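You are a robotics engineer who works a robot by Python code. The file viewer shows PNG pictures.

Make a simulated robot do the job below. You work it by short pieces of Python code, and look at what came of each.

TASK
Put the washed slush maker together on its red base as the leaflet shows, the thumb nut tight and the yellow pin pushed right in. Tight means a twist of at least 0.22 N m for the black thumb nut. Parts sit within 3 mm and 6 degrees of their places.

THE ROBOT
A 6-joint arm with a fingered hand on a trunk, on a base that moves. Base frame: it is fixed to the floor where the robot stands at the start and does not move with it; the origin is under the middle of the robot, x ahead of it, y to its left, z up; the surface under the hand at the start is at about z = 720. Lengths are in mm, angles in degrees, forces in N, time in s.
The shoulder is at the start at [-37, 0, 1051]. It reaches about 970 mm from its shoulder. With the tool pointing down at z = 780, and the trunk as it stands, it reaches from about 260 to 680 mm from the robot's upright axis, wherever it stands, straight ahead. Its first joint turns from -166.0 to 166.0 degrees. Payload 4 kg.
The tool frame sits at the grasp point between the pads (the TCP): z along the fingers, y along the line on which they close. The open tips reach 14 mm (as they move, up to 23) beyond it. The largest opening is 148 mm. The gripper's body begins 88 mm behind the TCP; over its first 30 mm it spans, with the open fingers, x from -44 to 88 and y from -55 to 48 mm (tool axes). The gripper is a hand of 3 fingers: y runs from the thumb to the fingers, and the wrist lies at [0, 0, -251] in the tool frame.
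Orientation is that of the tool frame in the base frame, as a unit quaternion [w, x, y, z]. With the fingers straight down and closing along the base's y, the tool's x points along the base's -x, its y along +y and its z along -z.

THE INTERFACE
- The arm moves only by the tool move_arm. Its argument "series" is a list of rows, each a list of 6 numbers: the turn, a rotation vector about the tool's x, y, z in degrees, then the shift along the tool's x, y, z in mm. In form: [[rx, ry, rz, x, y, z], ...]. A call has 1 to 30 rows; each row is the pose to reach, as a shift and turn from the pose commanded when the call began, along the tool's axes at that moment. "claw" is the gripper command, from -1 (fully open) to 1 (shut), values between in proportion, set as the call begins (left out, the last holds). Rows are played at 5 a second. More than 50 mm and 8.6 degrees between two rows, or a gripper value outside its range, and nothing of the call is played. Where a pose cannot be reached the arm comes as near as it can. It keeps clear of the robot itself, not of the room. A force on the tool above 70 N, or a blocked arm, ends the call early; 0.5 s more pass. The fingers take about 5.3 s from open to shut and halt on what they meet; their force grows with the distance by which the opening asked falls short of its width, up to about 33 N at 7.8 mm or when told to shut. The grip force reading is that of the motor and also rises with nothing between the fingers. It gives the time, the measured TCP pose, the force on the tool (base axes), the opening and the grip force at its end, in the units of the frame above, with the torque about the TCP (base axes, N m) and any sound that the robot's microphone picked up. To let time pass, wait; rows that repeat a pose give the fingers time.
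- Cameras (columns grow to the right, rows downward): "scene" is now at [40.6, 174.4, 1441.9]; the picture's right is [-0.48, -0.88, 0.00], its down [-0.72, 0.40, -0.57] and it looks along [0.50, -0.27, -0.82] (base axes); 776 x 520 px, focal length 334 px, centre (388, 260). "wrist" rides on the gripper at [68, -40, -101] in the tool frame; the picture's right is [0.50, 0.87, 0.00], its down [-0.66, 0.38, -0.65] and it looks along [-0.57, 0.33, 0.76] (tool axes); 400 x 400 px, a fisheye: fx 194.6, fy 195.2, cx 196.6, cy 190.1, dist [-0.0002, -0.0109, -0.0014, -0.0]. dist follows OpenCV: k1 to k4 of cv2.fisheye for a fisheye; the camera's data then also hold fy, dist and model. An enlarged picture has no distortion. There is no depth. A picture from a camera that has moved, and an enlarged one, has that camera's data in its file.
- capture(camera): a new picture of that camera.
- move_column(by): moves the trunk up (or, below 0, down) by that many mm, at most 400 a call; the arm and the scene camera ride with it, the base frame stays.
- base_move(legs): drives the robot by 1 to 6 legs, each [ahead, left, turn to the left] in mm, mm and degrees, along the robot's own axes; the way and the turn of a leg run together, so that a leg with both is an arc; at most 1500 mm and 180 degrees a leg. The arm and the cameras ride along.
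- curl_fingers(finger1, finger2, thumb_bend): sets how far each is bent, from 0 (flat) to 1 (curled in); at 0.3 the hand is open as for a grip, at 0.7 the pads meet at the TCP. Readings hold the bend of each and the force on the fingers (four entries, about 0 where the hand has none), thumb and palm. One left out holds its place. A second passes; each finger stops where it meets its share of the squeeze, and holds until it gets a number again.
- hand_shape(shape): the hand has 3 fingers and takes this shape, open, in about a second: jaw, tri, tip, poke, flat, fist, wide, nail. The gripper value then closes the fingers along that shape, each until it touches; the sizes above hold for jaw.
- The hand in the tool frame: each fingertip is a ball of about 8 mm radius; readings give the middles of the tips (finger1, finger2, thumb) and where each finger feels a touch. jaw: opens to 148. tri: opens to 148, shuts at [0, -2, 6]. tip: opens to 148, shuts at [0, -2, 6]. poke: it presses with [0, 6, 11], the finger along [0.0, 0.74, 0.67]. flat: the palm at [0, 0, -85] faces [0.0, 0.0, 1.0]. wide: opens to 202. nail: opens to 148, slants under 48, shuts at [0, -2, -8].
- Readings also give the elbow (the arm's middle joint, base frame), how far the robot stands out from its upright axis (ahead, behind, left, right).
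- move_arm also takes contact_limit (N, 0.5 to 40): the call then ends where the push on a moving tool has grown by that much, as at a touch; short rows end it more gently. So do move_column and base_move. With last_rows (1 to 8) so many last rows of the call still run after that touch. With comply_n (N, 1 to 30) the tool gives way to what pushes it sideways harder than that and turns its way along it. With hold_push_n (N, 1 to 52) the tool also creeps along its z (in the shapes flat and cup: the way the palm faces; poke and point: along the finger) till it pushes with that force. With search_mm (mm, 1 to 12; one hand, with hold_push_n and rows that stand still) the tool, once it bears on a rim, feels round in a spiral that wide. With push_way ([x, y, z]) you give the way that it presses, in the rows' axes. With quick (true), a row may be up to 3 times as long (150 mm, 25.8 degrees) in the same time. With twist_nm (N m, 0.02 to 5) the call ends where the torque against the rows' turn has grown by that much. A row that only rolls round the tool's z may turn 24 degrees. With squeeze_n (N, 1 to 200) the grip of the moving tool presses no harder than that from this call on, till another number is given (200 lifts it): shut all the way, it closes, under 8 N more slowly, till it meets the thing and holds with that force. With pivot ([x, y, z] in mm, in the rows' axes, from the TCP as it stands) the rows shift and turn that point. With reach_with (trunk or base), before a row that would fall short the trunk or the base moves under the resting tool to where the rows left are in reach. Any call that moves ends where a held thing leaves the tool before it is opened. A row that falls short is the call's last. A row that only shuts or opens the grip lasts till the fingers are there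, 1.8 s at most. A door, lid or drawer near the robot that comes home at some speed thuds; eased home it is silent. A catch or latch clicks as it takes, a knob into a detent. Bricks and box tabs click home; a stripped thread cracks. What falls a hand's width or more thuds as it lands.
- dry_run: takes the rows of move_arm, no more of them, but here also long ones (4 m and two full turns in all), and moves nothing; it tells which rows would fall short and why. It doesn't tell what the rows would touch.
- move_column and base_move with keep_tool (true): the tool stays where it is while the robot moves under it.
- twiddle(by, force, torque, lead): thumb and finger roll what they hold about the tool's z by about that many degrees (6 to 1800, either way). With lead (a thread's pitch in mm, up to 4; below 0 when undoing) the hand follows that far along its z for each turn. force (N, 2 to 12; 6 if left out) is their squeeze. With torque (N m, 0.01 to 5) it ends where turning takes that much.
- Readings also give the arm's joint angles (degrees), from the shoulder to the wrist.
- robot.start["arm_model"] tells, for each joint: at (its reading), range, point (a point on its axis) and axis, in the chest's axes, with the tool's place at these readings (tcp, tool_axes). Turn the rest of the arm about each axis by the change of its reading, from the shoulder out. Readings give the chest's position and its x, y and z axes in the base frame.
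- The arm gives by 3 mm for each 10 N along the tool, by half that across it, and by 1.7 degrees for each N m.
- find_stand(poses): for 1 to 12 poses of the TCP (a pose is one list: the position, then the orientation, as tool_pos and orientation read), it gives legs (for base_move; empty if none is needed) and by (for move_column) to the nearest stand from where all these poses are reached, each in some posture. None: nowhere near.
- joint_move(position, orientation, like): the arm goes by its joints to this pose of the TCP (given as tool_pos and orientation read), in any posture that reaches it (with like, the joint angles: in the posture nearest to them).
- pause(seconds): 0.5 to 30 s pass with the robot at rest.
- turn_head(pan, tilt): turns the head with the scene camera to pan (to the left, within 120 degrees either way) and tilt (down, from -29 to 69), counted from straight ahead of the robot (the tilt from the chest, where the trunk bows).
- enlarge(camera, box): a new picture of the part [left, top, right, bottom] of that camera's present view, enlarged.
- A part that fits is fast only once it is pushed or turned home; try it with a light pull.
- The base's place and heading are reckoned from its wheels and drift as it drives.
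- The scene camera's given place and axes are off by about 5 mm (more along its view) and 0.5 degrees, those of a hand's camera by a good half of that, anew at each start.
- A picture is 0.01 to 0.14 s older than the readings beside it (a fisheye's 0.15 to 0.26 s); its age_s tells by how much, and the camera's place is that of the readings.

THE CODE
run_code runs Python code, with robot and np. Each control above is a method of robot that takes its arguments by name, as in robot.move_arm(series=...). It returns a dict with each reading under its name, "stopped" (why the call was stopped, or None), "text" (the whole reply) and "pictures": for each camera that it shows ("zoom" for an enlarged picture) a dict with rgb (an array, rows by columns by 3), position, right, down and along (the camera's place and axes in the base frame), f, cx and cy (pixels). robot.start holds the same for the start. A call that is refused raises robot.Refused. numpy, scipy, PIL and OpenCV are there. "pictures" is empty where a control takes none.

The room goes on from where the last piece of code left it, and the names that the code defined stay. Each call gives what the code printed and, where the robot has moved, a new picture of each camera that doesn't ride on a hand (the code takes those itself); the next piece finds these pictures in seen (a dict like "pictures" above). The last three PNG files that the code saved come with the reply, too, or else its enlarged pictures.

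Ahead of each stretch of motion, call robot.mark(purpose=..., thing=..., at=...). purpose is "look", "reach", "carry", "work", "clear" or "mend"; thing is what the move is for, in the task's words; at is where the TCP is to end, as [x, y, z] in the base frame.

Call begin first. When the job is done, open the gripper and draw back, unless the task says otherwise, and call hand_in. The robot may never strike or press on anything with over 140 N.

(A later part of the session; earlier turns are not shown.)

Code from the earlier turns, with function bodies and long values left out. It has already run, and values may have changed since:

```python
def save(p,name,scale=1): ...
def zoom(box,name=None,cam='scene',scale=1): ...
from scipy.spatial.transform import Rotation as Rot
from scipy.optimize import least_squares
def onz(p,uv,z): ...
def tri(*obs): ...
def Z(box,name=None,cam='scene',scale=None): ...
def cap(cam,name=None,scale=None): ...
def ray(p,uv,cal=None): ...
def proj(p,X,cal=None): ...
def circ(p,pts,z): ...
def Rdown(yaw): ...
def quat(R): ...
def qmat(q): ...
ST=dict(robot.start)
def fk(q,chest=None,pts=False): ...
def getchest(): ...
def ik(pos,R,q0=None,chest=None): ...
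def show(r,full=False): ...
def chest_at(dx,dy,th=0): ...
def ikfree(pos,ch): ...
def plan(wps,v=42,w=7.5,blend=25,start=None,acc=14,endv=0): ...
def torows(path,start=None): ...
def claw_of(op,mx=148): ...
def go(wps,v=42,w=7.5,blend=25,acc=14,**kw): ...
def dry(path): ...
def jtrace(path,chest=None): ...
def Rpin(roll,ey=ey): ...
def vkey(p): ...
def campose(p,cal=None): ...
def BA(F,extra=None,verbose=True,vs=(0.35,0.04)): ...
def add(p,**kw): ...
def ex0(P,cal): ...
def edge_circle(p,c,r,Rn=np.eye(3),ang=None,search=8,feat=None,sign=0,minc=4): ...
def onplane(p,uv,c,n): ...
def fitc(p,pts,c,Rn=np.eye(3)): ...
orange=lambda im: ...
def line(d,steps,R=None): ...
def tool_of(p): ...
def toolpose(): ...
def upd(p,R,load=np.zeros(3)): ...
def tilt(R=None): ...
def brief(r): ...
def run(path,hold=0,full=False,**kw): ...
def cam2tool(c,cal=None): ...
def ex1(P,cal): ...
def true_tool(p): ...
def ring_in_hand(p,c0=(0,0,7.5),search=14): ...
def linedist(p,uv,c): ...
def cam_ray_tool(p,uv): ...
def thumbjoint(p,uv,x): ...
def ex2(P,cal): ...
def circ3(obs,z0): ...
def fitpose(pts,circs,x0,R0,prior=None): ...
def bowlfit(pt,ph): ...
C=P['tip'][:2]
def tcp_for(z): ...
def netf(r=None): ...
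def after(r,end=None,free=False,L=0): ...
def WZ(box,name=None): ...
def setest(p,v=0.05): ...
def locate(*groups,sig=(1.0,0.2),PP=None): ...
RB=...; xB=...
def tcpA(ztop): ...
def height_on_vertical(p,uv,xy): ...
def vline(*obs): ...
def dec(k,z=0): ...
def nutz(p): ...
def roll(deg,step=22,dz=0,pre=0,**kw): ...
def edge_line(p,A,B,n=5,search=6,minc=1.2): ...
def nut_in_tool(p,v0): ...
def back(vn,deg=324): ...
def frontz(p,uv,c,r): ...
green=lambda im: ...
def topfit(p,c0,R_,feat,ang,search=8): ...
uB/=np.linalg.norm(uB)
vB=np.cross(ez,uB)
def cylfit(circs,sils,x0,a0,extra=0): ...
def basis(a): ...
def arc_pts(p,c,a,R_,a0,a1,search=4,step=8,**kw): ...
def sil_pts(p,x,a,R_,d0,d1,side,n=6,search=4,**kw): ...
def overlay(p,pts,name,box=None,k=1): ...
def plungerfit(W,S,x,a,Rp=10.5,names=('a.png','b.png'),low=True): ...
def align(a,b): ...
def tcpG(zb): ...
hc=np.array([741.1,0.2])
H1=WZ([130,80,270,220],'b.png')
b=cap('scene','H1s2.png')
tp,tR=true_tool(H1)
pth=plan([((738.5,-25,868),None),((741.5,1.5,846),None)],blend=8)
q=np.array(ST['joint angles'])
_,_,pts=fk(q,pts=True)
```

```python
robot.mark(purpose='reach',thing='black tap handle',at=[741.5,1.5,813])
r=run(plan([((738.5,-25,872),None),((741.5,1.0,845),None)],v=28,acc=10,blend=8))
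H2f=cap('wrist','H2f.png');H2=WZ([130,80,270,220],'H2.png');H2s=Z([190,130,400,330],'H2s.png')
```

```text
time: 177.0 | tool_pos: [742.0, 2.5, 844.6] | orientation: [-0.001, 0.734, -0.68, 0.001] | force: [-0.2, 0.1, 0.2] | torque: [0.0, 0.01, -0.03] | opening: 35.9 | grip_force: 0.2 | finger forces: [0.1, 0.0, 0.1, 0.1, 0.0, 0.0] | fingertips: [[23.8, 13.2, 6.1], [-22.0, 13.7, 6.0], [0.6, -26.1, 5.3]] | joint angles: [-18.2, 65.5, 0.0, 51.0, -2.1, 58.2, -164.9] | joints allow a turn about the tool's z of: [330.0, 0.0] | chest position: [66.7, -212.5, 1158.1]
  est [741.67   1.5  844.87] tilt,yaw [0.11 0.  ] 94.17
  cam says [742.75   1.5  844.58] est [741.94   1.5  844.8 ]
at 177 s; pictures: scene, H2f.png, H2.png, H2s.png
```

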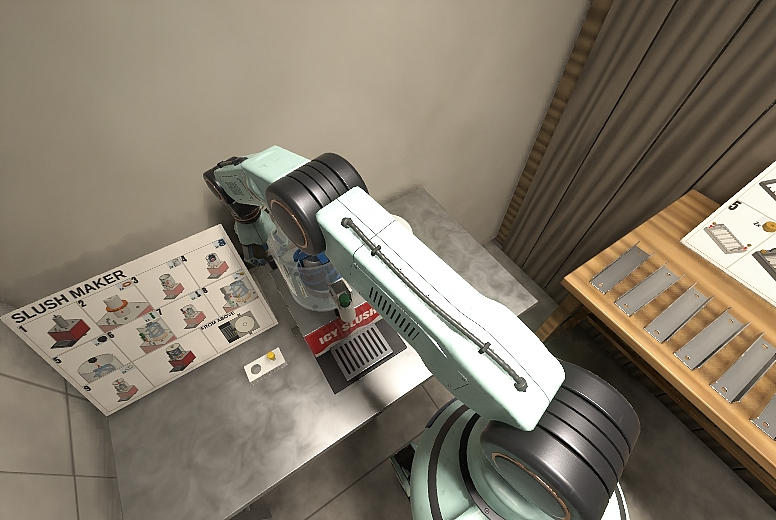

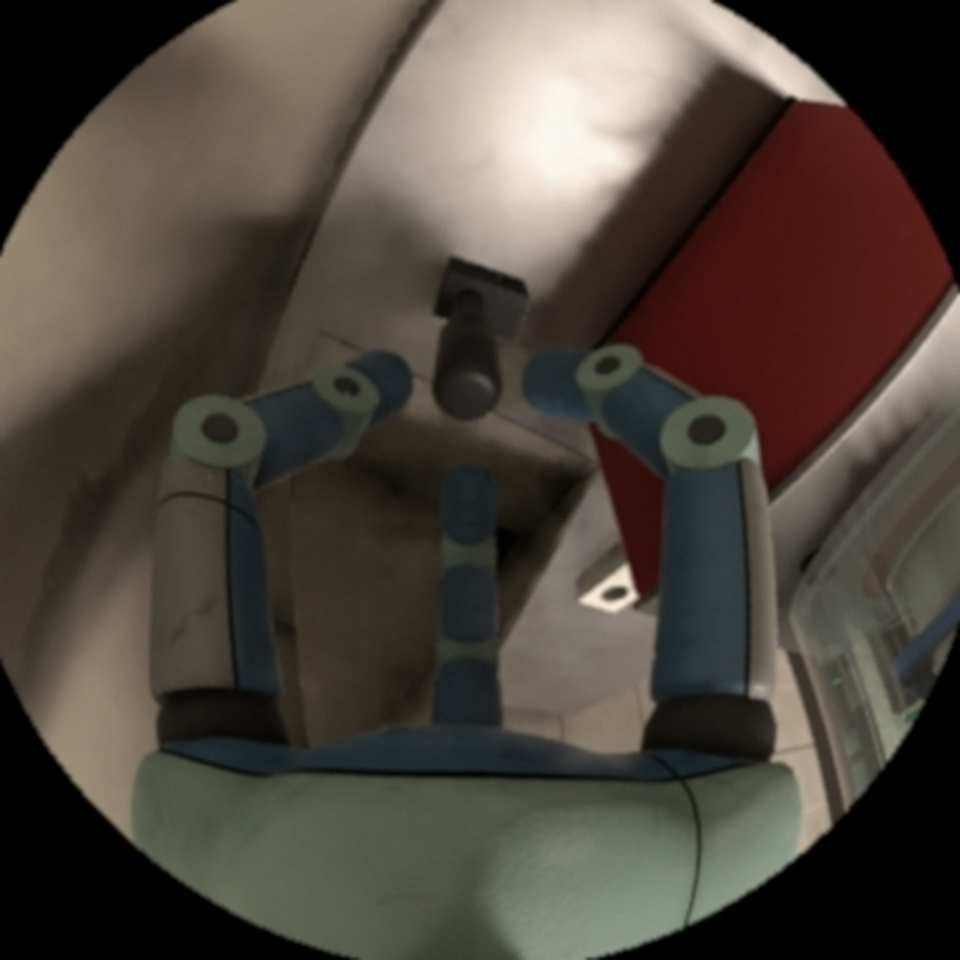

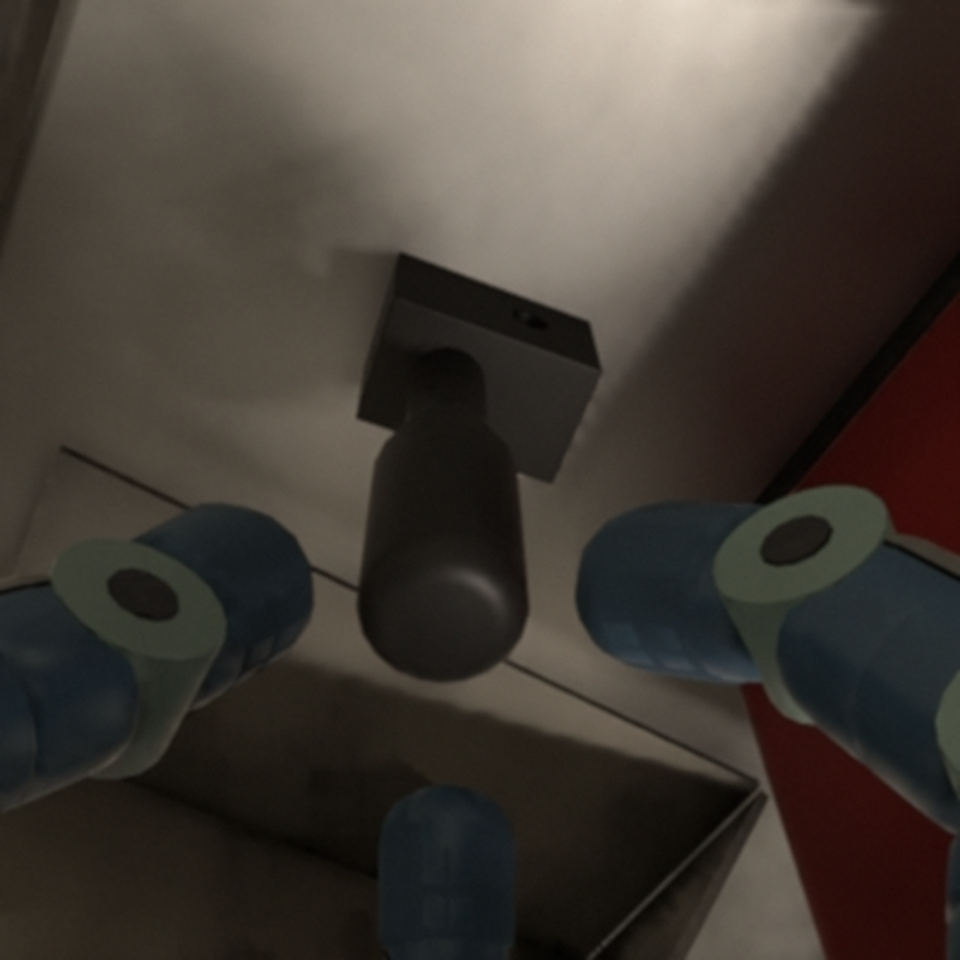

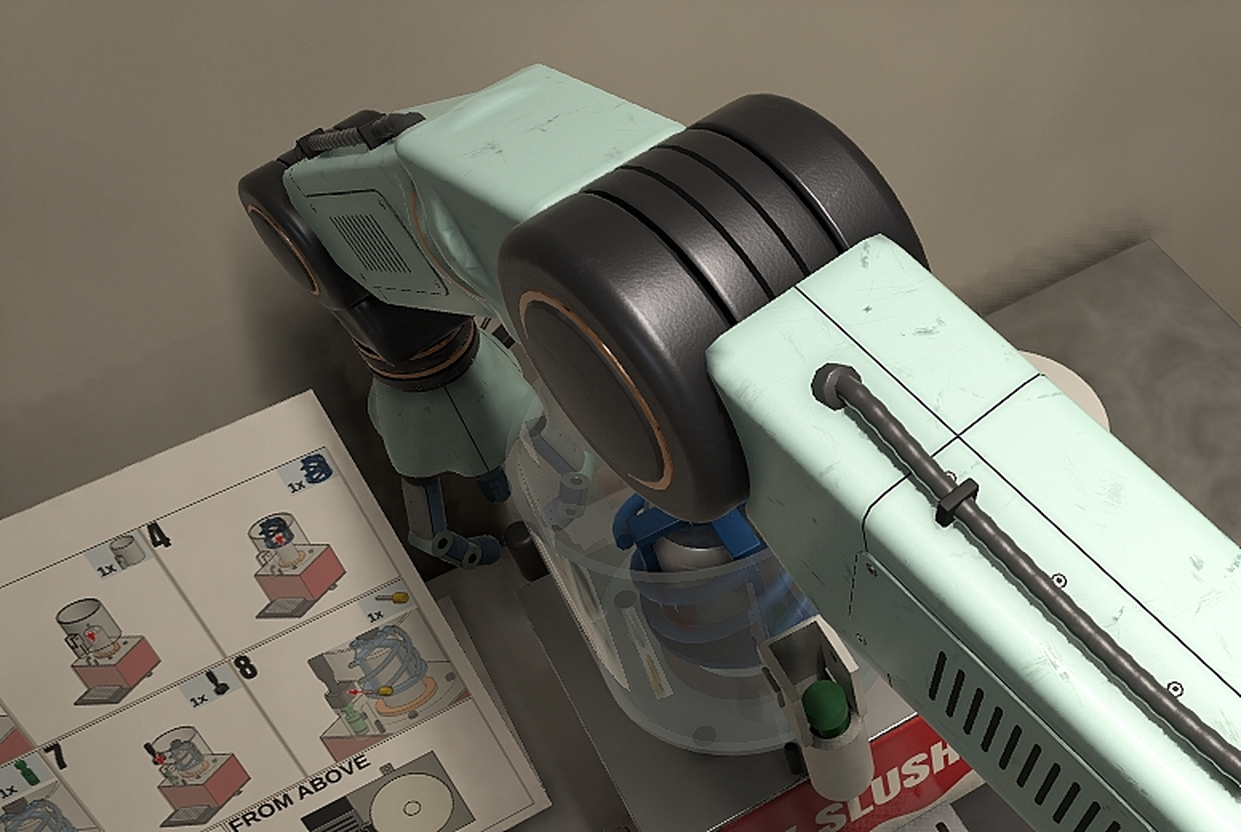

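```python
H2z=WZ([168,108,248,188],'H2z.png')
def bright(p,name,g=0.55,gain=1.6):
    im=(np.clip((p['rgb']/255.*gain),0,1)**g*255).astype(np.uint8)
    s=p['s'];from PIL import Image
    Image.fromarray(im).resize((int(im.shape[1]*s),int(im.shape[0]*s)),Image.BICUBIC).save(name)
bright(H2z,'H2z.png')
```

```text
at 177 s; pictures: H2z.png
```

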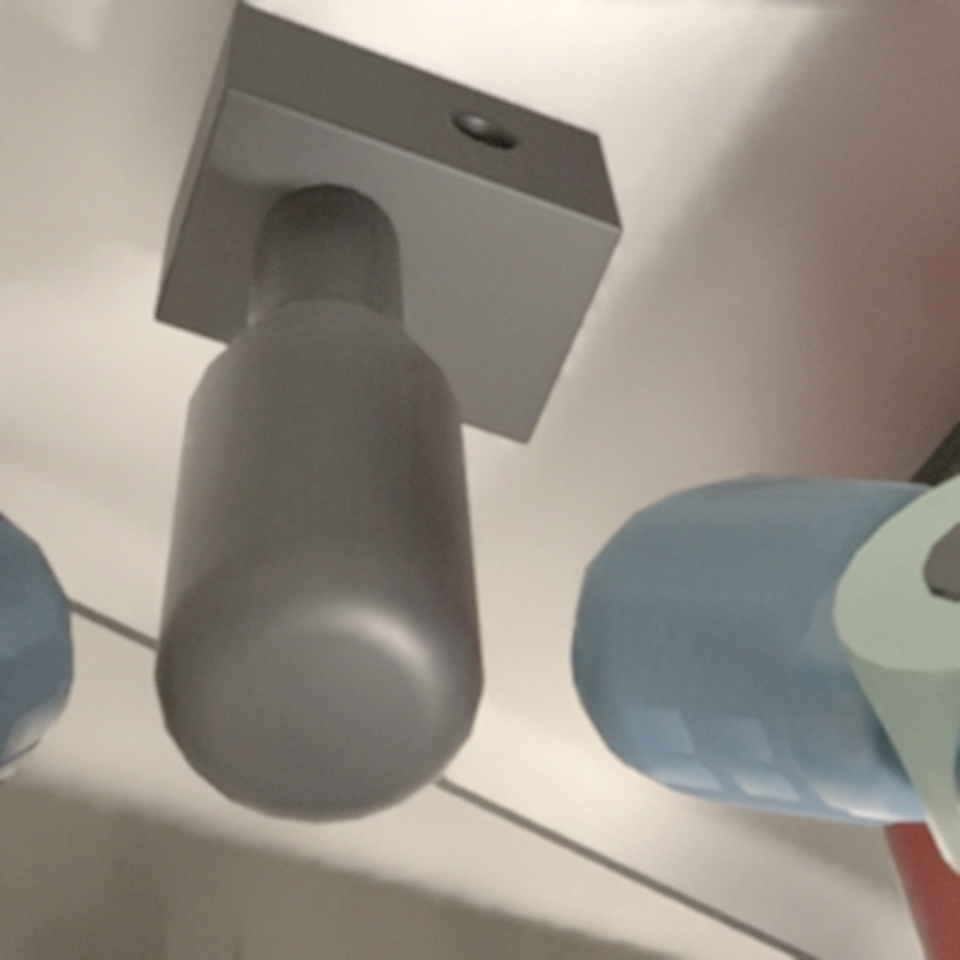

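```python
ob=dict(fb=(241,3),bb=(597,133),ft=(228,87),bt=(622,230),bt2=(527,443),ft2=(155,319))
def hm(Lf,Lb,W,H): # frame: origin at the stem axis, block bottom; x to the front, y to its left
    return dict(fb=(Lf,-W/2,0),bb=(-Lb,-W/2,0),ft=(Lf,-W/2,H),bt=(-Lb,-W/2,H),bt2=(-Lb,W/2,H),ft2=(Lf,W/2,H),fb2=(Lf,W/2,0),bb2=(-Lb,W/2,0))
stem=[(257,245),(270,212),(295,191),(330,184),(362,194),(386,215),(398,243)]
silL=[(188,415),(176,500),(165,595)];silR=[(462,420),(471,520),(479,620)]
def f(v):
    x,y,a,Lf,Lb,W,H,rs,rg=v;R=Rot.from_euler('z',a,degrees=True).as_matrix();o=np.array([x,y,720.3]);M=hm(Lf,Lb,W,H)
    r=[]
    for k,uv in ob.items(): r+=list((proj(H2z,o+R@np.array(M[k]))-uv)/10)
    r+=[np.linalg.norm(onz(H2z,uv,720.3+H)[:2]-o[:2])-rs for uv in stem]
    for uv in silL+silR:
        oo,d=ray(H2z,uv);n=np.cross(d,[0,0,1]);n/=np.linalg.norm(n);r.append(abs((o-oo)@n)-rg)
    return np.array(r)
s=least_squares(f,[741,1,15,13,26,25,25,7,12]);print(s.x,f(s.x).round(2))
x,y,a,Lf,Lb,W,H,rs,rg=s.x;Rh=Rot.from_euler('z',a,degrees=True).as_matrix();oh=np.array([x,y,720.3])
print('hole',Rh.T@(onplane(H2z,(484,130),oh+Rh@[0,-W/2,0],Rh[:,1])-oh))
for uv in [(451,117),(517,143),(480,112),(490,148)]: print(Rh.T@(onplane(H2z,uv,oh+Rh@[0,-W/2,0],Rh[:,1])-oh))
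print(true_tool(H2z)[0],toolpose()[0])
# height of the widest part and of the top
for uv in [(156,670),(484,675),(189,405),(461,405)]:
    oo,d=ray(H2z,uv);t=((oh-oo)[:2]@d[:2])/(d[:2]@d[:2]);print(uv,oo+t*d)
for uv in [(320,823),(325,715),(330,612)]:
    oo,d=ray(H2z,uv)
    for z in (819,821,823): print(uv,z,np.linalg.norm(onz(H2z,uv,z)[:2]-oh[:2]))
```

```text
[744.07   2.58  14.98  13.53  25.24  23.06  25.81   6.72  11.21] [-0.16 -0.16  0.04  0.11  0.02  0.06 -0.04 -0.04 -0.02  0.02  0.15  0.04  0.03  0.05  0.05 -0.   -0.1  -0.05  0.02 -0.05  0.03 -0.05  0.04  0.05 -0.02]
hole [-12.03 -11.53  11.74]
[ -8.58 -11.53  11.47]
[-15.5  -11.53  12.01]
[-11.86 -11.53   6.74]
[-12.42 -11.53  16.36]
[742.75   1.5  844.58] [741.94   1.5  844.8 ]
(156, 670) [754.15   7.3  822.09]
(484, 675) [735.65  -4.8  821.89]
(189, 405) [754.21   7.32 781.99]
(461, 405) [735.6   -4.86 780.91]
(320, 823) 819 13.163904496802386
(320, 823) 821 11.698064701575419
(320, 823) 823 10.232283786147896
(325, 715) 819 3.8204513635238024
(325, 715) 821 2.5146290903321233
(325, 715) 823 1.2343960015603652
(330, 612) 819 4.525260494227325
(330, 612) 821 5.701893450783533
(330, 612) 823 6.881975196937082
at 177 s; pictures: none, as the robot has not moved
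```

```python
p0,R0=toolpose()
tgt=np.array([p0[0]+0.7,p0[1]+0.7,810.0])
r=run(plan([(tgt,None)],v=6,acc=6),contact_limit=4)
if not r['stopped']:
    r=run([toolpose()]*2,claw=1,squeeze_n=8)
H3f=cap('wrist','H3f.png');H3=WZ([150,105,250,205],'H3.png');bright(H3,'H3.png')
```

```text
time: 178.9 | tool_pos: [742.6, 1.5, 810.8] | orientation: [-0.001, 0.734, -0.68, 0.001] | force: [-0.5, 0.4, -0.3] | torque: [0.02, -0.01, 0.0] | opening: 35.9 | grip_force: 0.0 | finger forces: [0.0, 0.0, 0.0, 0.0, 0.0, 0.0] | fingertips: [[23.8, 13.2, 6.1], [-22.0, 13.7, 6.0], [0.6, -26.1, 5.3]] | joint angles: [-18.2, 69.3, 0.0, 48.8, -2.1, 56.6, -164.9] | joints allow a turn about the tool's z of: [330.0, 0.0] | chest position: [66.7, -212.6, 1158.1]
  est [742.63   2.02 810.2 ] tilt,yaw [ 0.12 -0.02] 94.23
time: 180.3 | tool_pos: [742.5, 1.6, 810.5] | orientation: [-0.001, 0.734, -0.68, 0.001] | force: [0.2, -0.1, 0.0] | mean force: [-0.24, 0.02, 0.05] | torque: [-0.01, -0.01, -0.03] | opening: 20.5 | grip_force: 8.4 | finger forces: [7.3, 7.0, 0.0, 0.1, 6.7, 0.0] | fingertips: [[17.0, 8.6, 5.4], [-14.8, 7.6, 5.8], [-0.2, -15.8, 4.8]] | touch: [[11.1, 5.2, 4.4], [-8.7, 6.2, 5.0], [0.1, -9.9, 4.5]] | joint angles: [-18.2, 69.3, 0.0, 48.9, -2.1, 56.5, -164.9] | joints allow a turn about the tool's z of: [330.0, 0.0] | chest position: [66.7, -212.5, 1158.1]
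  est [742.6    1.93 810.27] tilt,yaw [ 0.12 -0.01] 94.25
  cam says [742.42   2.39 812.41] est [742.57   2.01 810.65]
at 180 s; pictures: scene, H3f.png, H3.png
```

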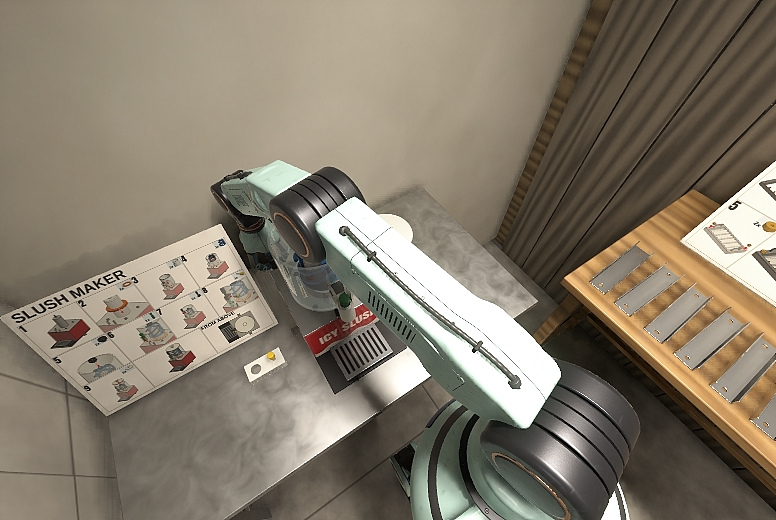

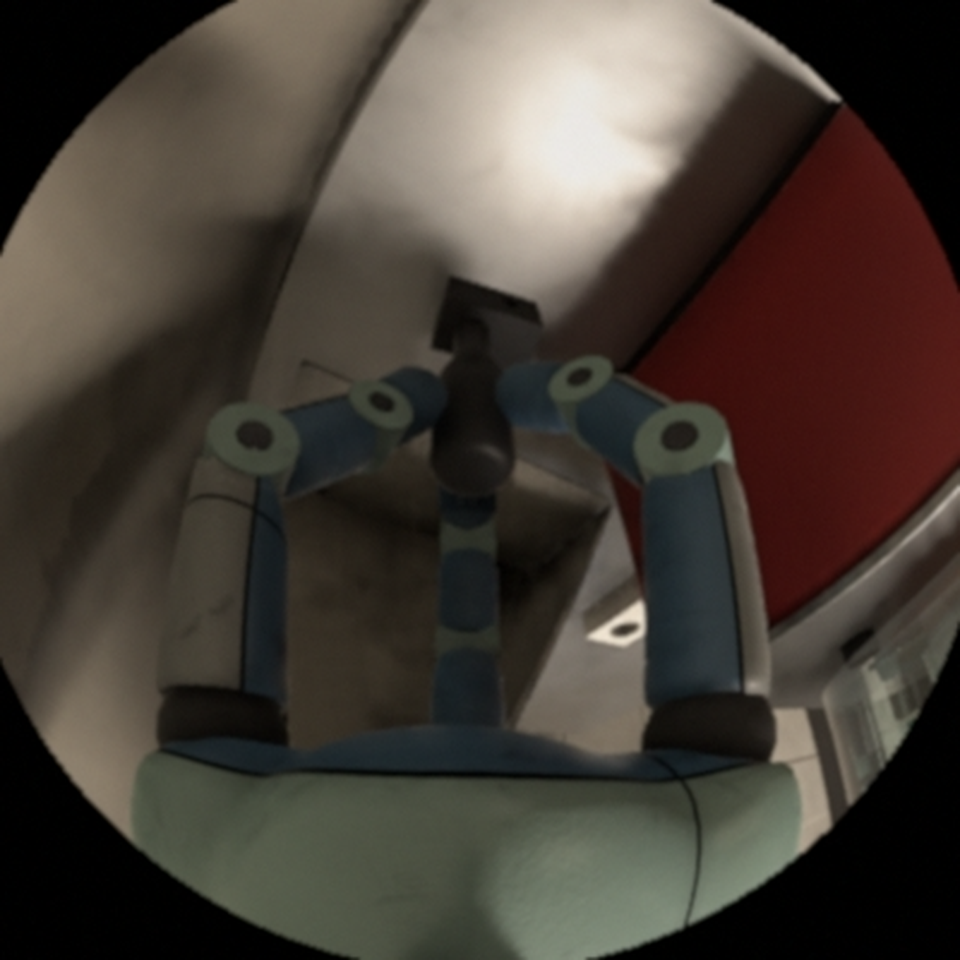

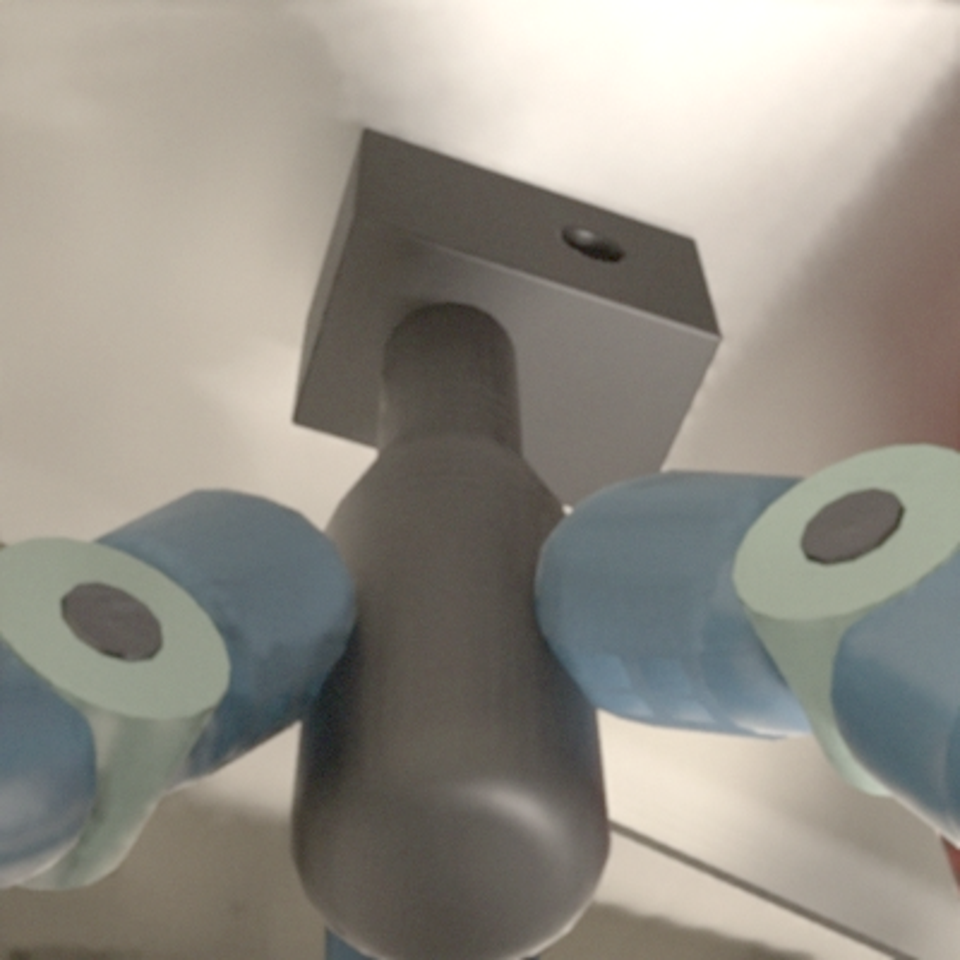

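```python
ob3=dict(fb=(365,128),bb=(693,237),bt=(721,339),ft2=(293,422),ft=(354,217))
stem=[(385,365),(394,331),(420,310),(452,302),(485,312),(506,333),(516,362)]
silL=[(302,720),(295,800)];silR=[(599,720),(606,800)]
def f(v):
    x,y,a,Lf,Lb,W,H,rs,rg=v;R=Rot.from_euler('z',a,degrees=True).as_matrix();o=np.array([x,y,720.3]);M=hm(Lf,Lb,W,H)
    r=[]
    for k,uv in ob3.items(): r+=list((proj(H3,o+R@np.array(M[k]))-uv)/10)
    r+=[np.linalg.norm(onz(H3,uv,720.3+H)[:2]-o[:2])-rs for uv in stem]
    for uv in silL+silR:
        oo,d=ray(H3,uv);n=np.cross(d,[0,0,1]);n/=np.linalg.norm(n);r.append(abs((o-oo)@n)-rg)
    return np.array(r)
s=least_squares(f,[741,1,15,13,26,25,25,7,12]);print(s.x,f(s.x).round(2),true_tool(H3)[0],tilt(true_tool(H3)[1]))
hov=xB+uB*(111.6+7);hov[2]=1083
wps=[((742,0,826),None),((738,-26,850),None),((736,-28,1000),None),((715,-36,1165),Rdown(55)),((hov[0]-4,hov[1],1172),Rdown(-70)),((hov[0]-3,hov[1],1130),Rdown(-96.5)),(hov,Rdown(-96.5))]
pth=plan(wps,v=44,w=8,blend=10);print(len(pth))
for p,R in pth:
    # block corners
    Rb=Rot.from_euler('z',tilt(R)[1]-94.25+15,degrees=True).as_matrix()
    cs=np.array([p+[0,0,-90]+Rb@np.array(m) for m in hm(13.5,25.3,24,26).values()])
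    print(p.round(0),round(tilt(R)[1]),'min radial',np.linalg.norm(cs[:,:2]-xB[:2],axis=1).min().round(1),'z',cs[:,2].min().round(0))
jtrace(pth[::4]+[pth[-1]])
```

```text
[742.31   2.39  15.97  13.92  25.48  23.22  26.53   6.8   11.25] [-0.01 -0.12  0.03  0.1  -0.03 -0.08 -0.02  0.03  0.02  0.13  0.07  0.13 -0.05  0.03 -0.06 -0.12  0.01  0.   -0.13  0.12  0.01] [742.42   2.39 812.41] (array([ 0.1, -0.1]), 94.26)
32
[742.  -2. 824.] 94 min radial 166.1 z 734.0
[739. -20. 845.] 94 min radial 155.9 z 755.0
[738. -26. 886.] 94 min radial 152.0 z 796.0
[737. -27. 929.] 94 min radial 151.2 z 839.0
[736. -28. 974.] 94 min radial 150.5 z 884.0
[ 734.  -29. 1016.] 91 min radial 147.3 z 926.0
[ 730.  -30. 1049.] 83 min radial 142.1 z 959.0
[ 725.  -32. 1083.] 75 min radial 137.4 z 993.0
[ 721.  -34. 1116.] 67 min radial 133.5 z 1026.0
[ 717.  -35. 1150.] 59 min radial 130.2 z 1060.0
[ 706.  -38. 1165.] 51 min radial 120.9 z 1075.0
[ 689.  -43. 1166.] 43 min radial 106.8 z 1076.0
[ 672.  -48. 1166.] 35 min radial 93.8 z 1076.0
[ 656.  -52. 1167.] 27 min radial 82.0 z 1077.0
[ 639.  -57. 1167.] 19 min radial 65.5 z 1077.0
[ 622.  -61. 1167.] 11 min radial 46.4 z 1077.0
[ 605.  -66. 1168.] 3 min radial 28.2 z 1078.0
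[ 588.  -71. 1168.] -5 min radial 14.3 z 1078.0
[ 572.  -75. 1169.] -13 min radial 13.2 z 1079.0
[ 555.  -80. 1169.] -21 min radial 10.7 z 1079.0
[ 538.  -84. 1170.] -29 min radial 29.0 z 1080.0
[ 521.  -89. 1170.] -37 min radial 41.4 z 1080.0
[ 505.  -93. 1171.] -45 min radial 49.6 z 1081.0
[ 488.  -98. 1171.] -53 min radial 61.7 z 1081.0
[ 471. -103. 1171.] -61 min radial 76.2 z 1081.0
[ 455. -107. 1171.] -69 min radial 91.7 z 1081.0
[ 452. -108. 1161.] -77 min radial 94.5 z 1071.0
[ 453. -108. 1148.] -85 min radial 95.0 z 1058.0
[ 453. -108. 1136.] -92 min radial 96.2 z 1046.0
[ 454. -108. 1114.] -96 min radial 96.0 z 1024.0
[ 455. -108. 1093.] -96 min radial 94.7 z 1003.0
[ 456. -108. 1083.] -96 min radial 94.1 z 993.0
[742.  -2. 824.] [ -18.   67.    0.   51.   -2.   57. -165.] 0.0
[736. -28. 974.] [ -16.   52.    0.   57.   -2.   66. -167.] 0.0
[ 721.  -34. 1116.] [ -16.   42.    0.   51.   -2.   82. -140.] 0.0
[ 672.  -48. 1166.] [ -16.   31.    0.   63.   -2.   81. -108.] 0.0
[ 605.  -66. 1168.] [-17.  19.   0.  83.  -2.  73. -76.] 0.0
[ 538.  -84. 1170.] [-17.   8.   0.  98.  -2.  69. -43.] 0.0
[ 471. -103. 1171.] [-17.  -2.   0. 111.  -2.  66. -11.] 0.0
[ 453. -108. 1136.] [-17.  -3.   0. 118.  -2.  60.  21.] 0.0
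[ 456. -108. 1083.] [-17.   2.   0. 122.  -2.  51.  25.] 0.0
at 180 s; pictures: none, as the robot has not moved
```

```python
Rf=Rdown(-97.2)
wps=[((742.4,1,828),None),((738,-26,852),None),((737,-28,975),None),((722,-34,1163),Rdown(52)),((hov[0]-3,hov[1],1168),Rdown(-78)),((hov[0]-3,hov[1],1112),Rf),(hov,Rf)]
pth=plan(wps,v=46,w=8.4,blend=8,acc=12);print(len(pth))
for p,R in pth:
    Rb=Rot.from_euler('z',tilt(R)[1]-94.25+15.7,degrees=True).as_matrix()
    cs=np.array([p+[0,0,-91]+Rb@np.array(m) for m in hm(13.5,25.3,24,26).values()]+[p+[0,0,-91]+Rb@[-25.3,0,0]])
    rr=np.linalg.norm(cs[:,:2]-xB[:2],axis=1).min();zz=cs[:,2].min()
    assert rr>91 or zz>1062,(p,rr,zz)
print([p.round(0) for p,_ in pth[:8]])
robot.mark(purpose='carry',thing='black tap handle',at=[463,-107.3,1049])
r=run(pth)
H4=WZ([150,105,250,205],'H4.png');H4f=cap('wrist','H4f.png');H4s=Z([275,225,425,325],'H4s.png')
```

```text
31
[array([742.,   1., 823.]), array([740., -14., 841.]), array([738., -26., 872.]), array([737., -27., 917.]), array([737., -28., 962.]), array([ 735.,  -29., 1003.]), array([ 732.,  -30., 1040.]), array([ 729.,  -31., 1077.])]
time: 184.0 | tool_pos: [623.0, -60.8, 1164.5] | orientation: [0.001, -0.044, 0.999, 0.002] | force: [1.0, 0.3, 0.0] | torque: [0.0, 0.01, -0.02] | opening: 20.5 | grip_force: 8.3 | finger forces: [7.1, 6.9, 0.1, 0.0, 6.6, 0.1] | fingertips: [[17.0, 8.6, 5.4], [-14.8, 7.6, 5.8], [-0.2, -15.8, 4.8]] | touch: [[11.4, 6.1, 4.4], [-8.6, 6.0, 5.1], [-0.3, -10.0, 5.2]] | joint angles: [-16.7, 21.9, 0.0, 78.4, -1.5, 74.4, -77.8] | joints allow a turn about the tool's z of: [250.0, -90.0] | chest position: [66.7, -212.6, 1158.1]
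  est [ 624.14  -60.7  1164.67] tilt,yaw [0.03 0.06] 5.12
time: 187.4 | tool_pos: [456.0, -105.9, 1084.1] | orientation: [0.001, 0.751, 0.66, -0.002] | force: [0.1, 0.0, 0.5] | torque: [0.0, 0.01, 0.0] | opening: 20.5 | grip_force: 8.1 | finger forces: [7.2, 6.9, 0.0, 0.0, 6.7, 0.0] | fingertips: [[17.0, 8.6, 5.4], [-14.8, 7.6, 5.8], [-0.2, -15.8, 4.8]] | touch: [[10.3, 5.8, 5.0], [-9.0, 5.8, 4.5], [-0.3, -10.4, 4.6]] | joint angles: [-17.2, 1.9, 0.0, 122.1, -2.2, 51.1, 26.0] | joints allow a turn about the tool's z of: [140.0, -190.0] | chest position: [66.8, -212.5, 1158.2]
  est [ 456.02 -106.99 1083.49] tilt,yaw [-0.03 -0.07] -97.25
  cam says [ 456.64 -106.24 1083.19] est [ 456.21 -106.76 1083.4 ]
at 187 s; pictures: scene, H4.png, H4f.png, H4s.png
```

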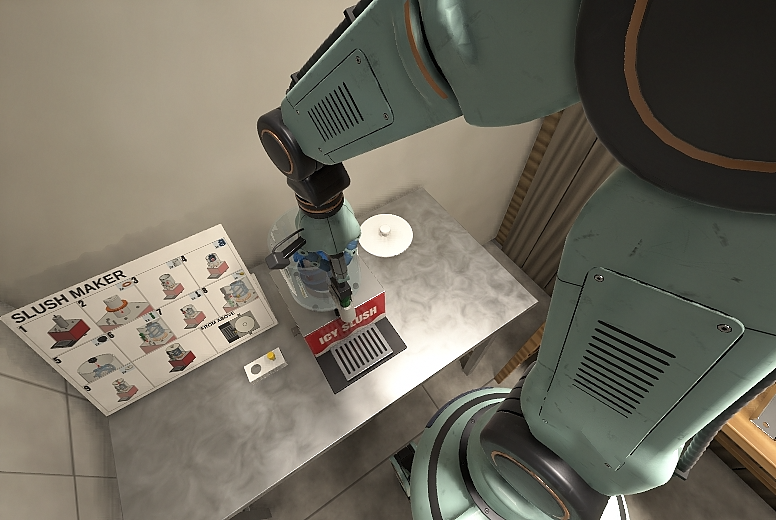

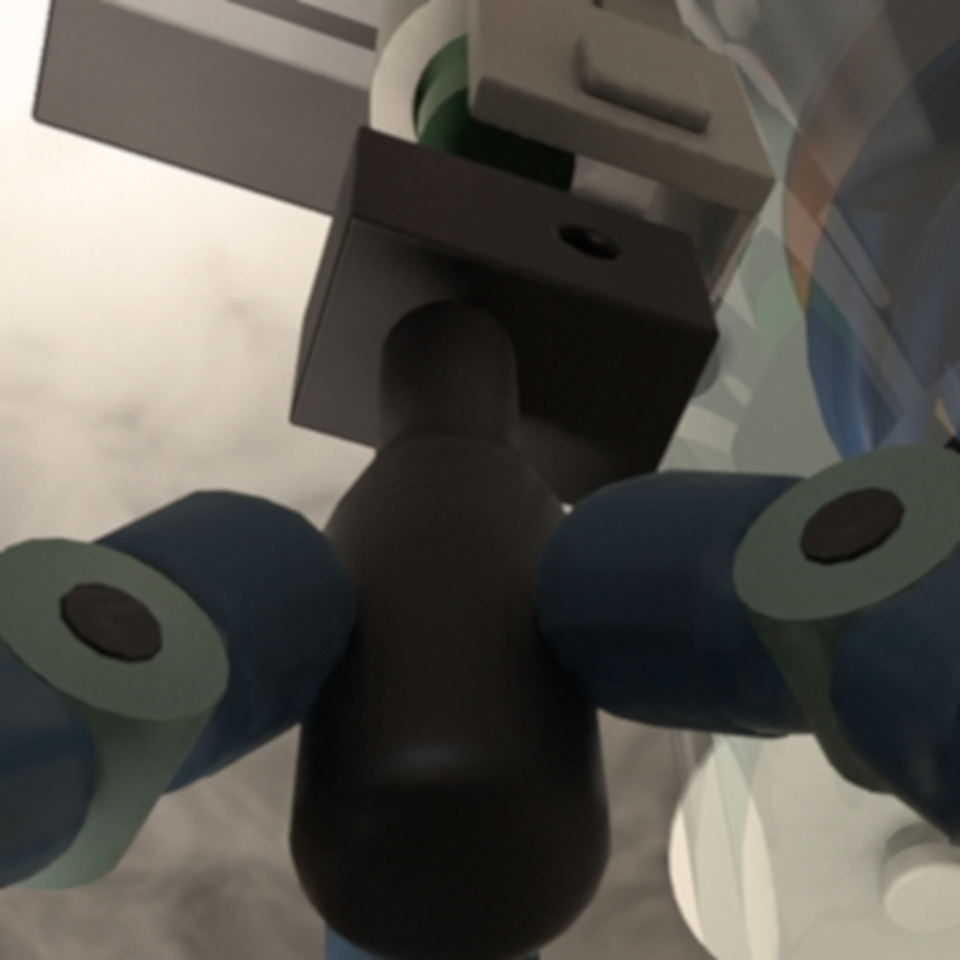

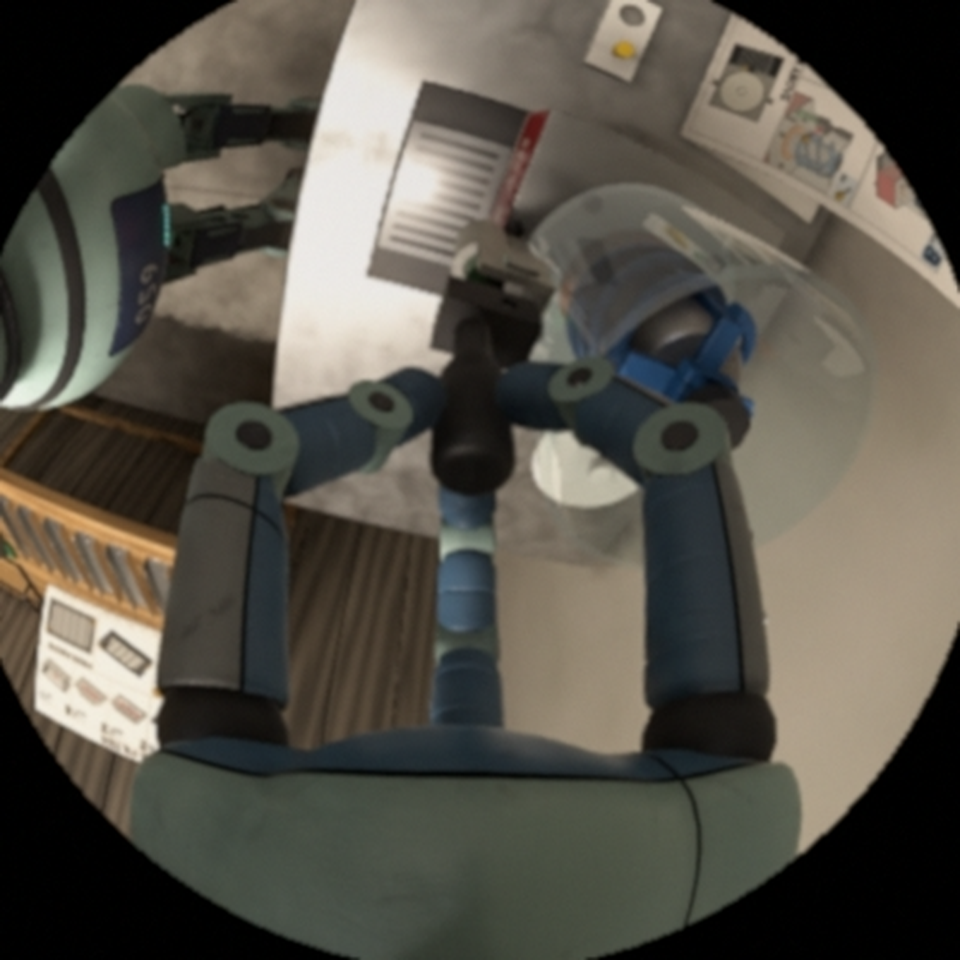

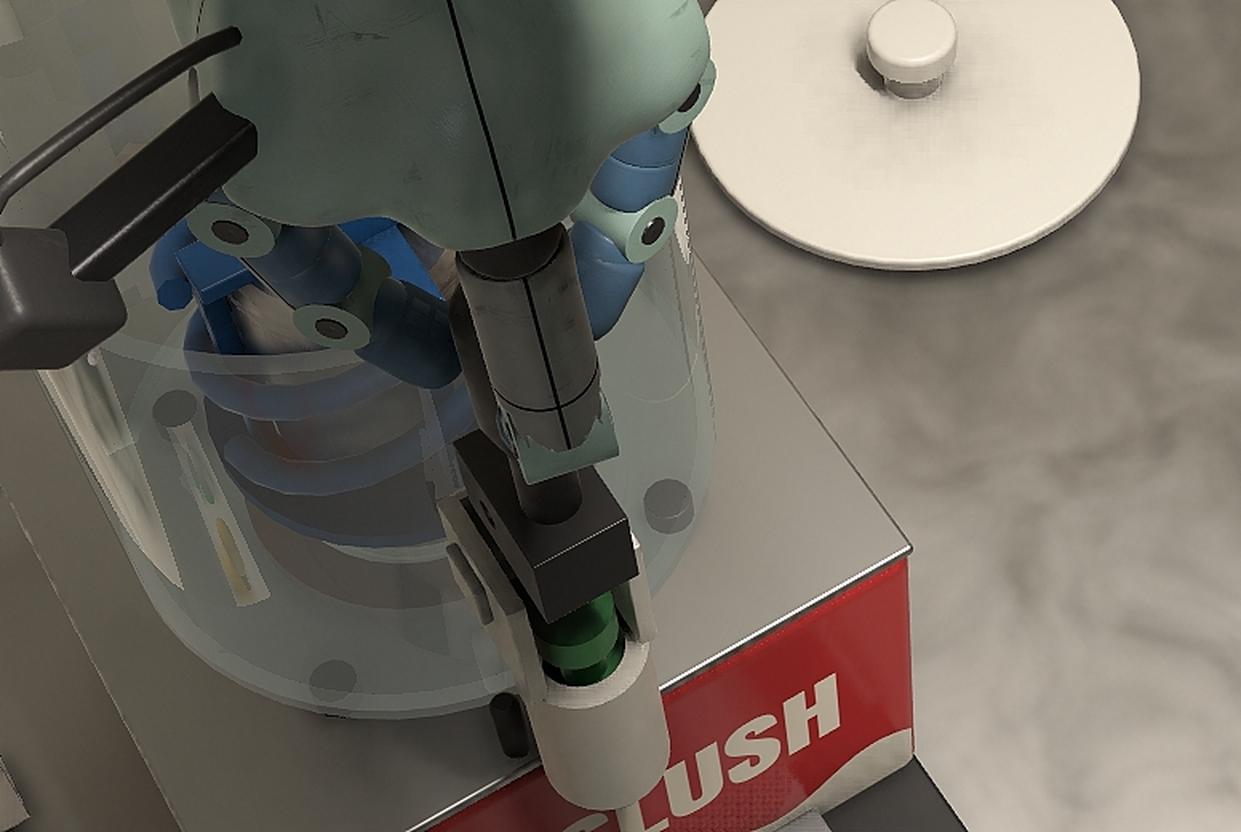

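```python
H4a=Z([305,268,375,315],'H4a.png');bright(H4a,'H4a.png',0.6,1.4)
H4b=WZ([172,92,242,162],'H4b.png');bright(H4b,'H4b.png',0.6,1.4)
print(toolpose())
```

```text
(array([ 456.21, -106.76, 1083.4 ]), array([[ 0.13,  0.99, -0.  ],
       [ 0.99, -0.13, -0.  ],
       [-0.  ,  0.  , -1.  ]]))
at 187 s; pictures: H4a.png, H4b.png
```

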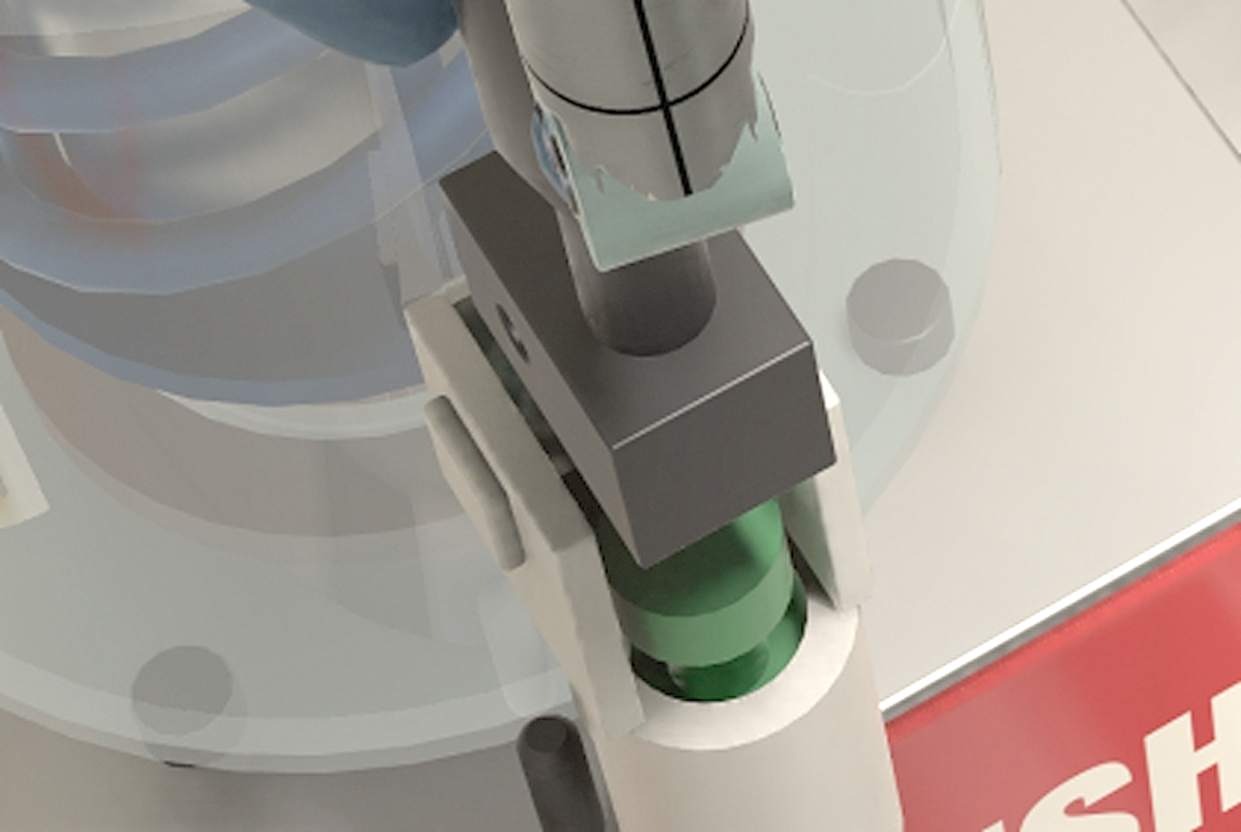

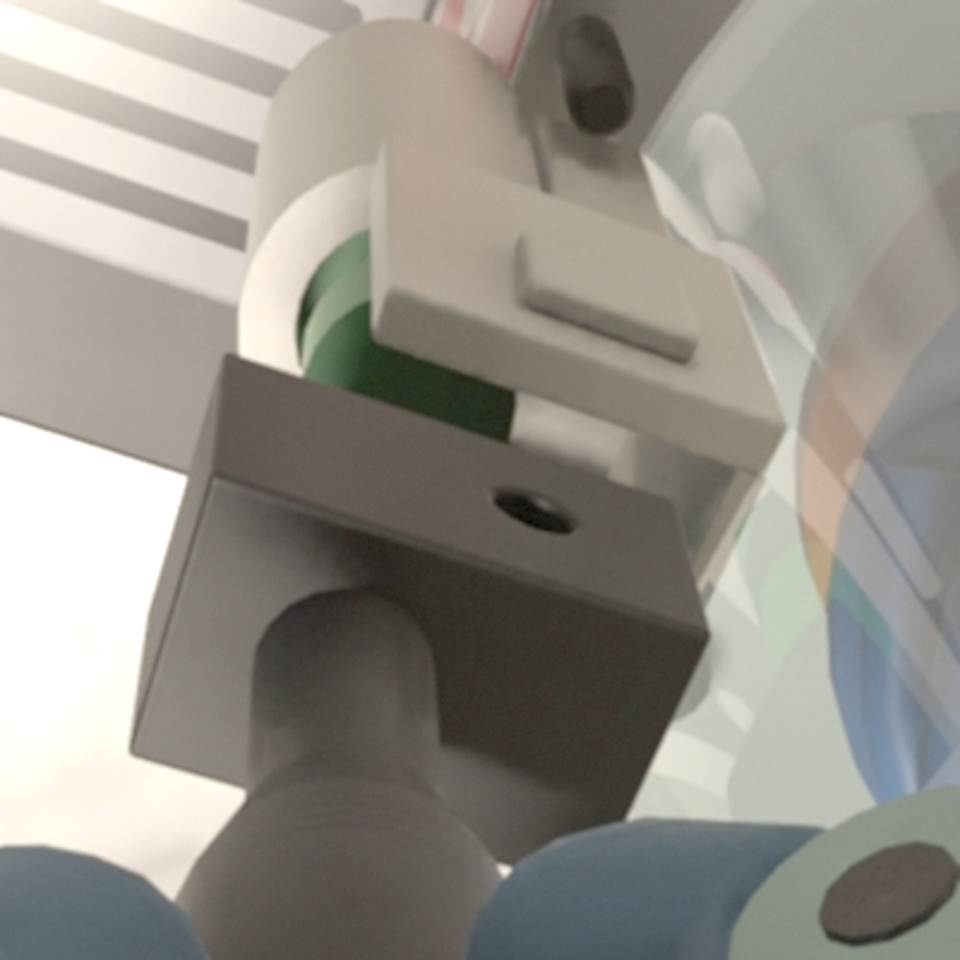

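```python
locate((H4a,dict(Bk3=(553,553),Bk3i=(592,532),Bk4=(403,309),Bk1=(838,399),padFR=(897,302),postL=(546,737))),(H4s,dict(cFR=(913,548))))
locate((H4b,dict(Bk3=(383,292),Bk3i=(374,340),Bk4=(786,425),postL=(601,110))),(H4f,dict(pin=(624,50),cFL=(549,110))))
print(true_tool(H4b)[0],tilt(true_tool(H4b)[1]))
oa=dict(bt=(439,182),ft=(612,449),ft2=(809,341),fb=(645,569),fb2=(836,459),hole=(513,332))
obb=dict(fb=(226,352),bb=(672,497),bt=(710,636),ft=(213,477),ft2=(130,751),hole=(534,511))
def fitblock(groups,x0,free=True,dims=(13.7,25.4,23.5,26,12.2,12)):
    def mk(v): return x0+v[:3],Rot.from_rotvec(np.radians(v[3:6])).as_matrix()@RB
    def f(v):
        x,R=mk(v);d=np.array(dims,float);d[1:]+=v[6:];M=hm(*d[:4]);M['hole']=(-d[4],-d[2]/2,d[5]);M['hole2']=(-d[4],d[2]/2,d[5]);r=[]
        for p,o in groups:
            for k,uv in o.items():
                oo,dd=ray(p,uv);r+=list(np.cross(x+R@np.array(M[k])-oo,dd))
        return np.r_[r,v[6:]*(0.02 if free else 10)]
    s=least_squares(f,np.zeros(11));x,R=mk(s.x);d=np.array(dims,float);d[1:]+=s.x[6:]
    print('dims',d,'rms',np.sqrt(np.mean(s.fun**2)).round(3))
    print('origin in bowl',RB.T@(x-xB),'rot',np.degrees(Rot.from_matrix(RB.T@R).as_rotvec()),'hole',RB.T@(x+R@[-d[4],0,d[5]]-xB))
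    return x,R,d
print(RB)
xh,Rh,dh=fitblock([(H4a,oa),(H4b,obb)],np.array([456,-107,992.]))
```

```text
view corr [-0.11  0.81  0.01  0.06 -0.03 -0.02] sd [0.77 0.83 0.9  0.07 0.06 0.13] px [1.3 1.3 2.3 1.9 1.5 1.9 2. ]
view corr [ 0.17  1.7  -0.33 -0.03 -0.15  0.03] sd [0.54 0.5  0.83 0.12 0.15 0.14] px [7.5 5.  1.1 2.1 0.8 3.8]
[ 456.93 -107.33 1084.6 ] (array([ 0.02, -0.18]), -97.53)
[[-1.    0.07 -0.  ]
 [-0.07 -1.    0.  ]
 [-0.    0.    1.  ]]
dims [13.7  25.6  23.34 25.71 12.33 12.49] rms 0.138
origin in bowl [117.74   0.11 114.85] rot [-0.05 -0.47  0.39] hole [105.31   0.04 127.24]
at 187 s; pictures: none, as the robot has not moved
```

```python
p0,R0=toolpose()
Rn=Rot.from_rotvec(np.radians([0,0,-0.35])).as_matrix()@R0
w1=p0-uB*4.3-vB*0.05+[0,0,-8];w2=p0-uB*5.7-vB*0.05+[0,0,-27];w3=w2+[0,0,-5]
pth=plan([(w1,Rn),(w2,None),(w3,None)],v=5,acc=5,blend=2,endv=1.5)
pth+= [(w3+[0,0,-1.2*i],Rn) for i in range(1,7)]
print(len(pth))
r=run(pth,contact_limit=2)
H5a=Z([305,268,375,315],'H5a.png');bright(H5a,'H5a.png',0.6,1.4)
H5b=WZ([172,100,247,175],'H5b.png');bright(H5b,'H5b.png',0.6,1.4)
print(toolpose()[0]-p0)
```

```text
13
time: 190.4 | tool_pos: [461.0, -105.7, 1048.3] | orientation: [0.001, 0.75, 0.661, 0.0] | force: [-0.4, 0.1, 0.7] | torque: [0.0, 0.0, -0.03] | opening: 20.4 | grip_force: 8.0 | finger forces: [7.3, 7.2, 0.1, 0.1, 6.5, 0.1] | fingertips: [[17.0, 8.6, 5.4], [-14.8, 7.6, 5.8], [-0.2, -15.8, 4.8]] | touch: [[10.7, 6.3, 4.2], [-8.9, 5.9, 5.0], [0.2, -9.7, 5.2]] | joint angles: [-16.9, 6.0, 0.0, 123.7, -2.4, 45.2, 26.0] | joints allow a turn about the tool's z of: [140.0, -200.0] | chest position: [66.6, -212.5, 1158.1] | stopped in row 12: the force on the tool changed by as much as was asked; the commanded pose now lies on the row's line, as far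 along as the tool got
  est [ 460.95 -105.71 1048.65] tilt,yaw [ 0.08 -0.09] -97.22
  cam says [ 463.14 -107.38 1049.44] est [ 462.04 -106.54 1049.04]
[  5.83   0.22 -34.36]
at 190 s; pictures: scene, H5a.png, H5b.png
```

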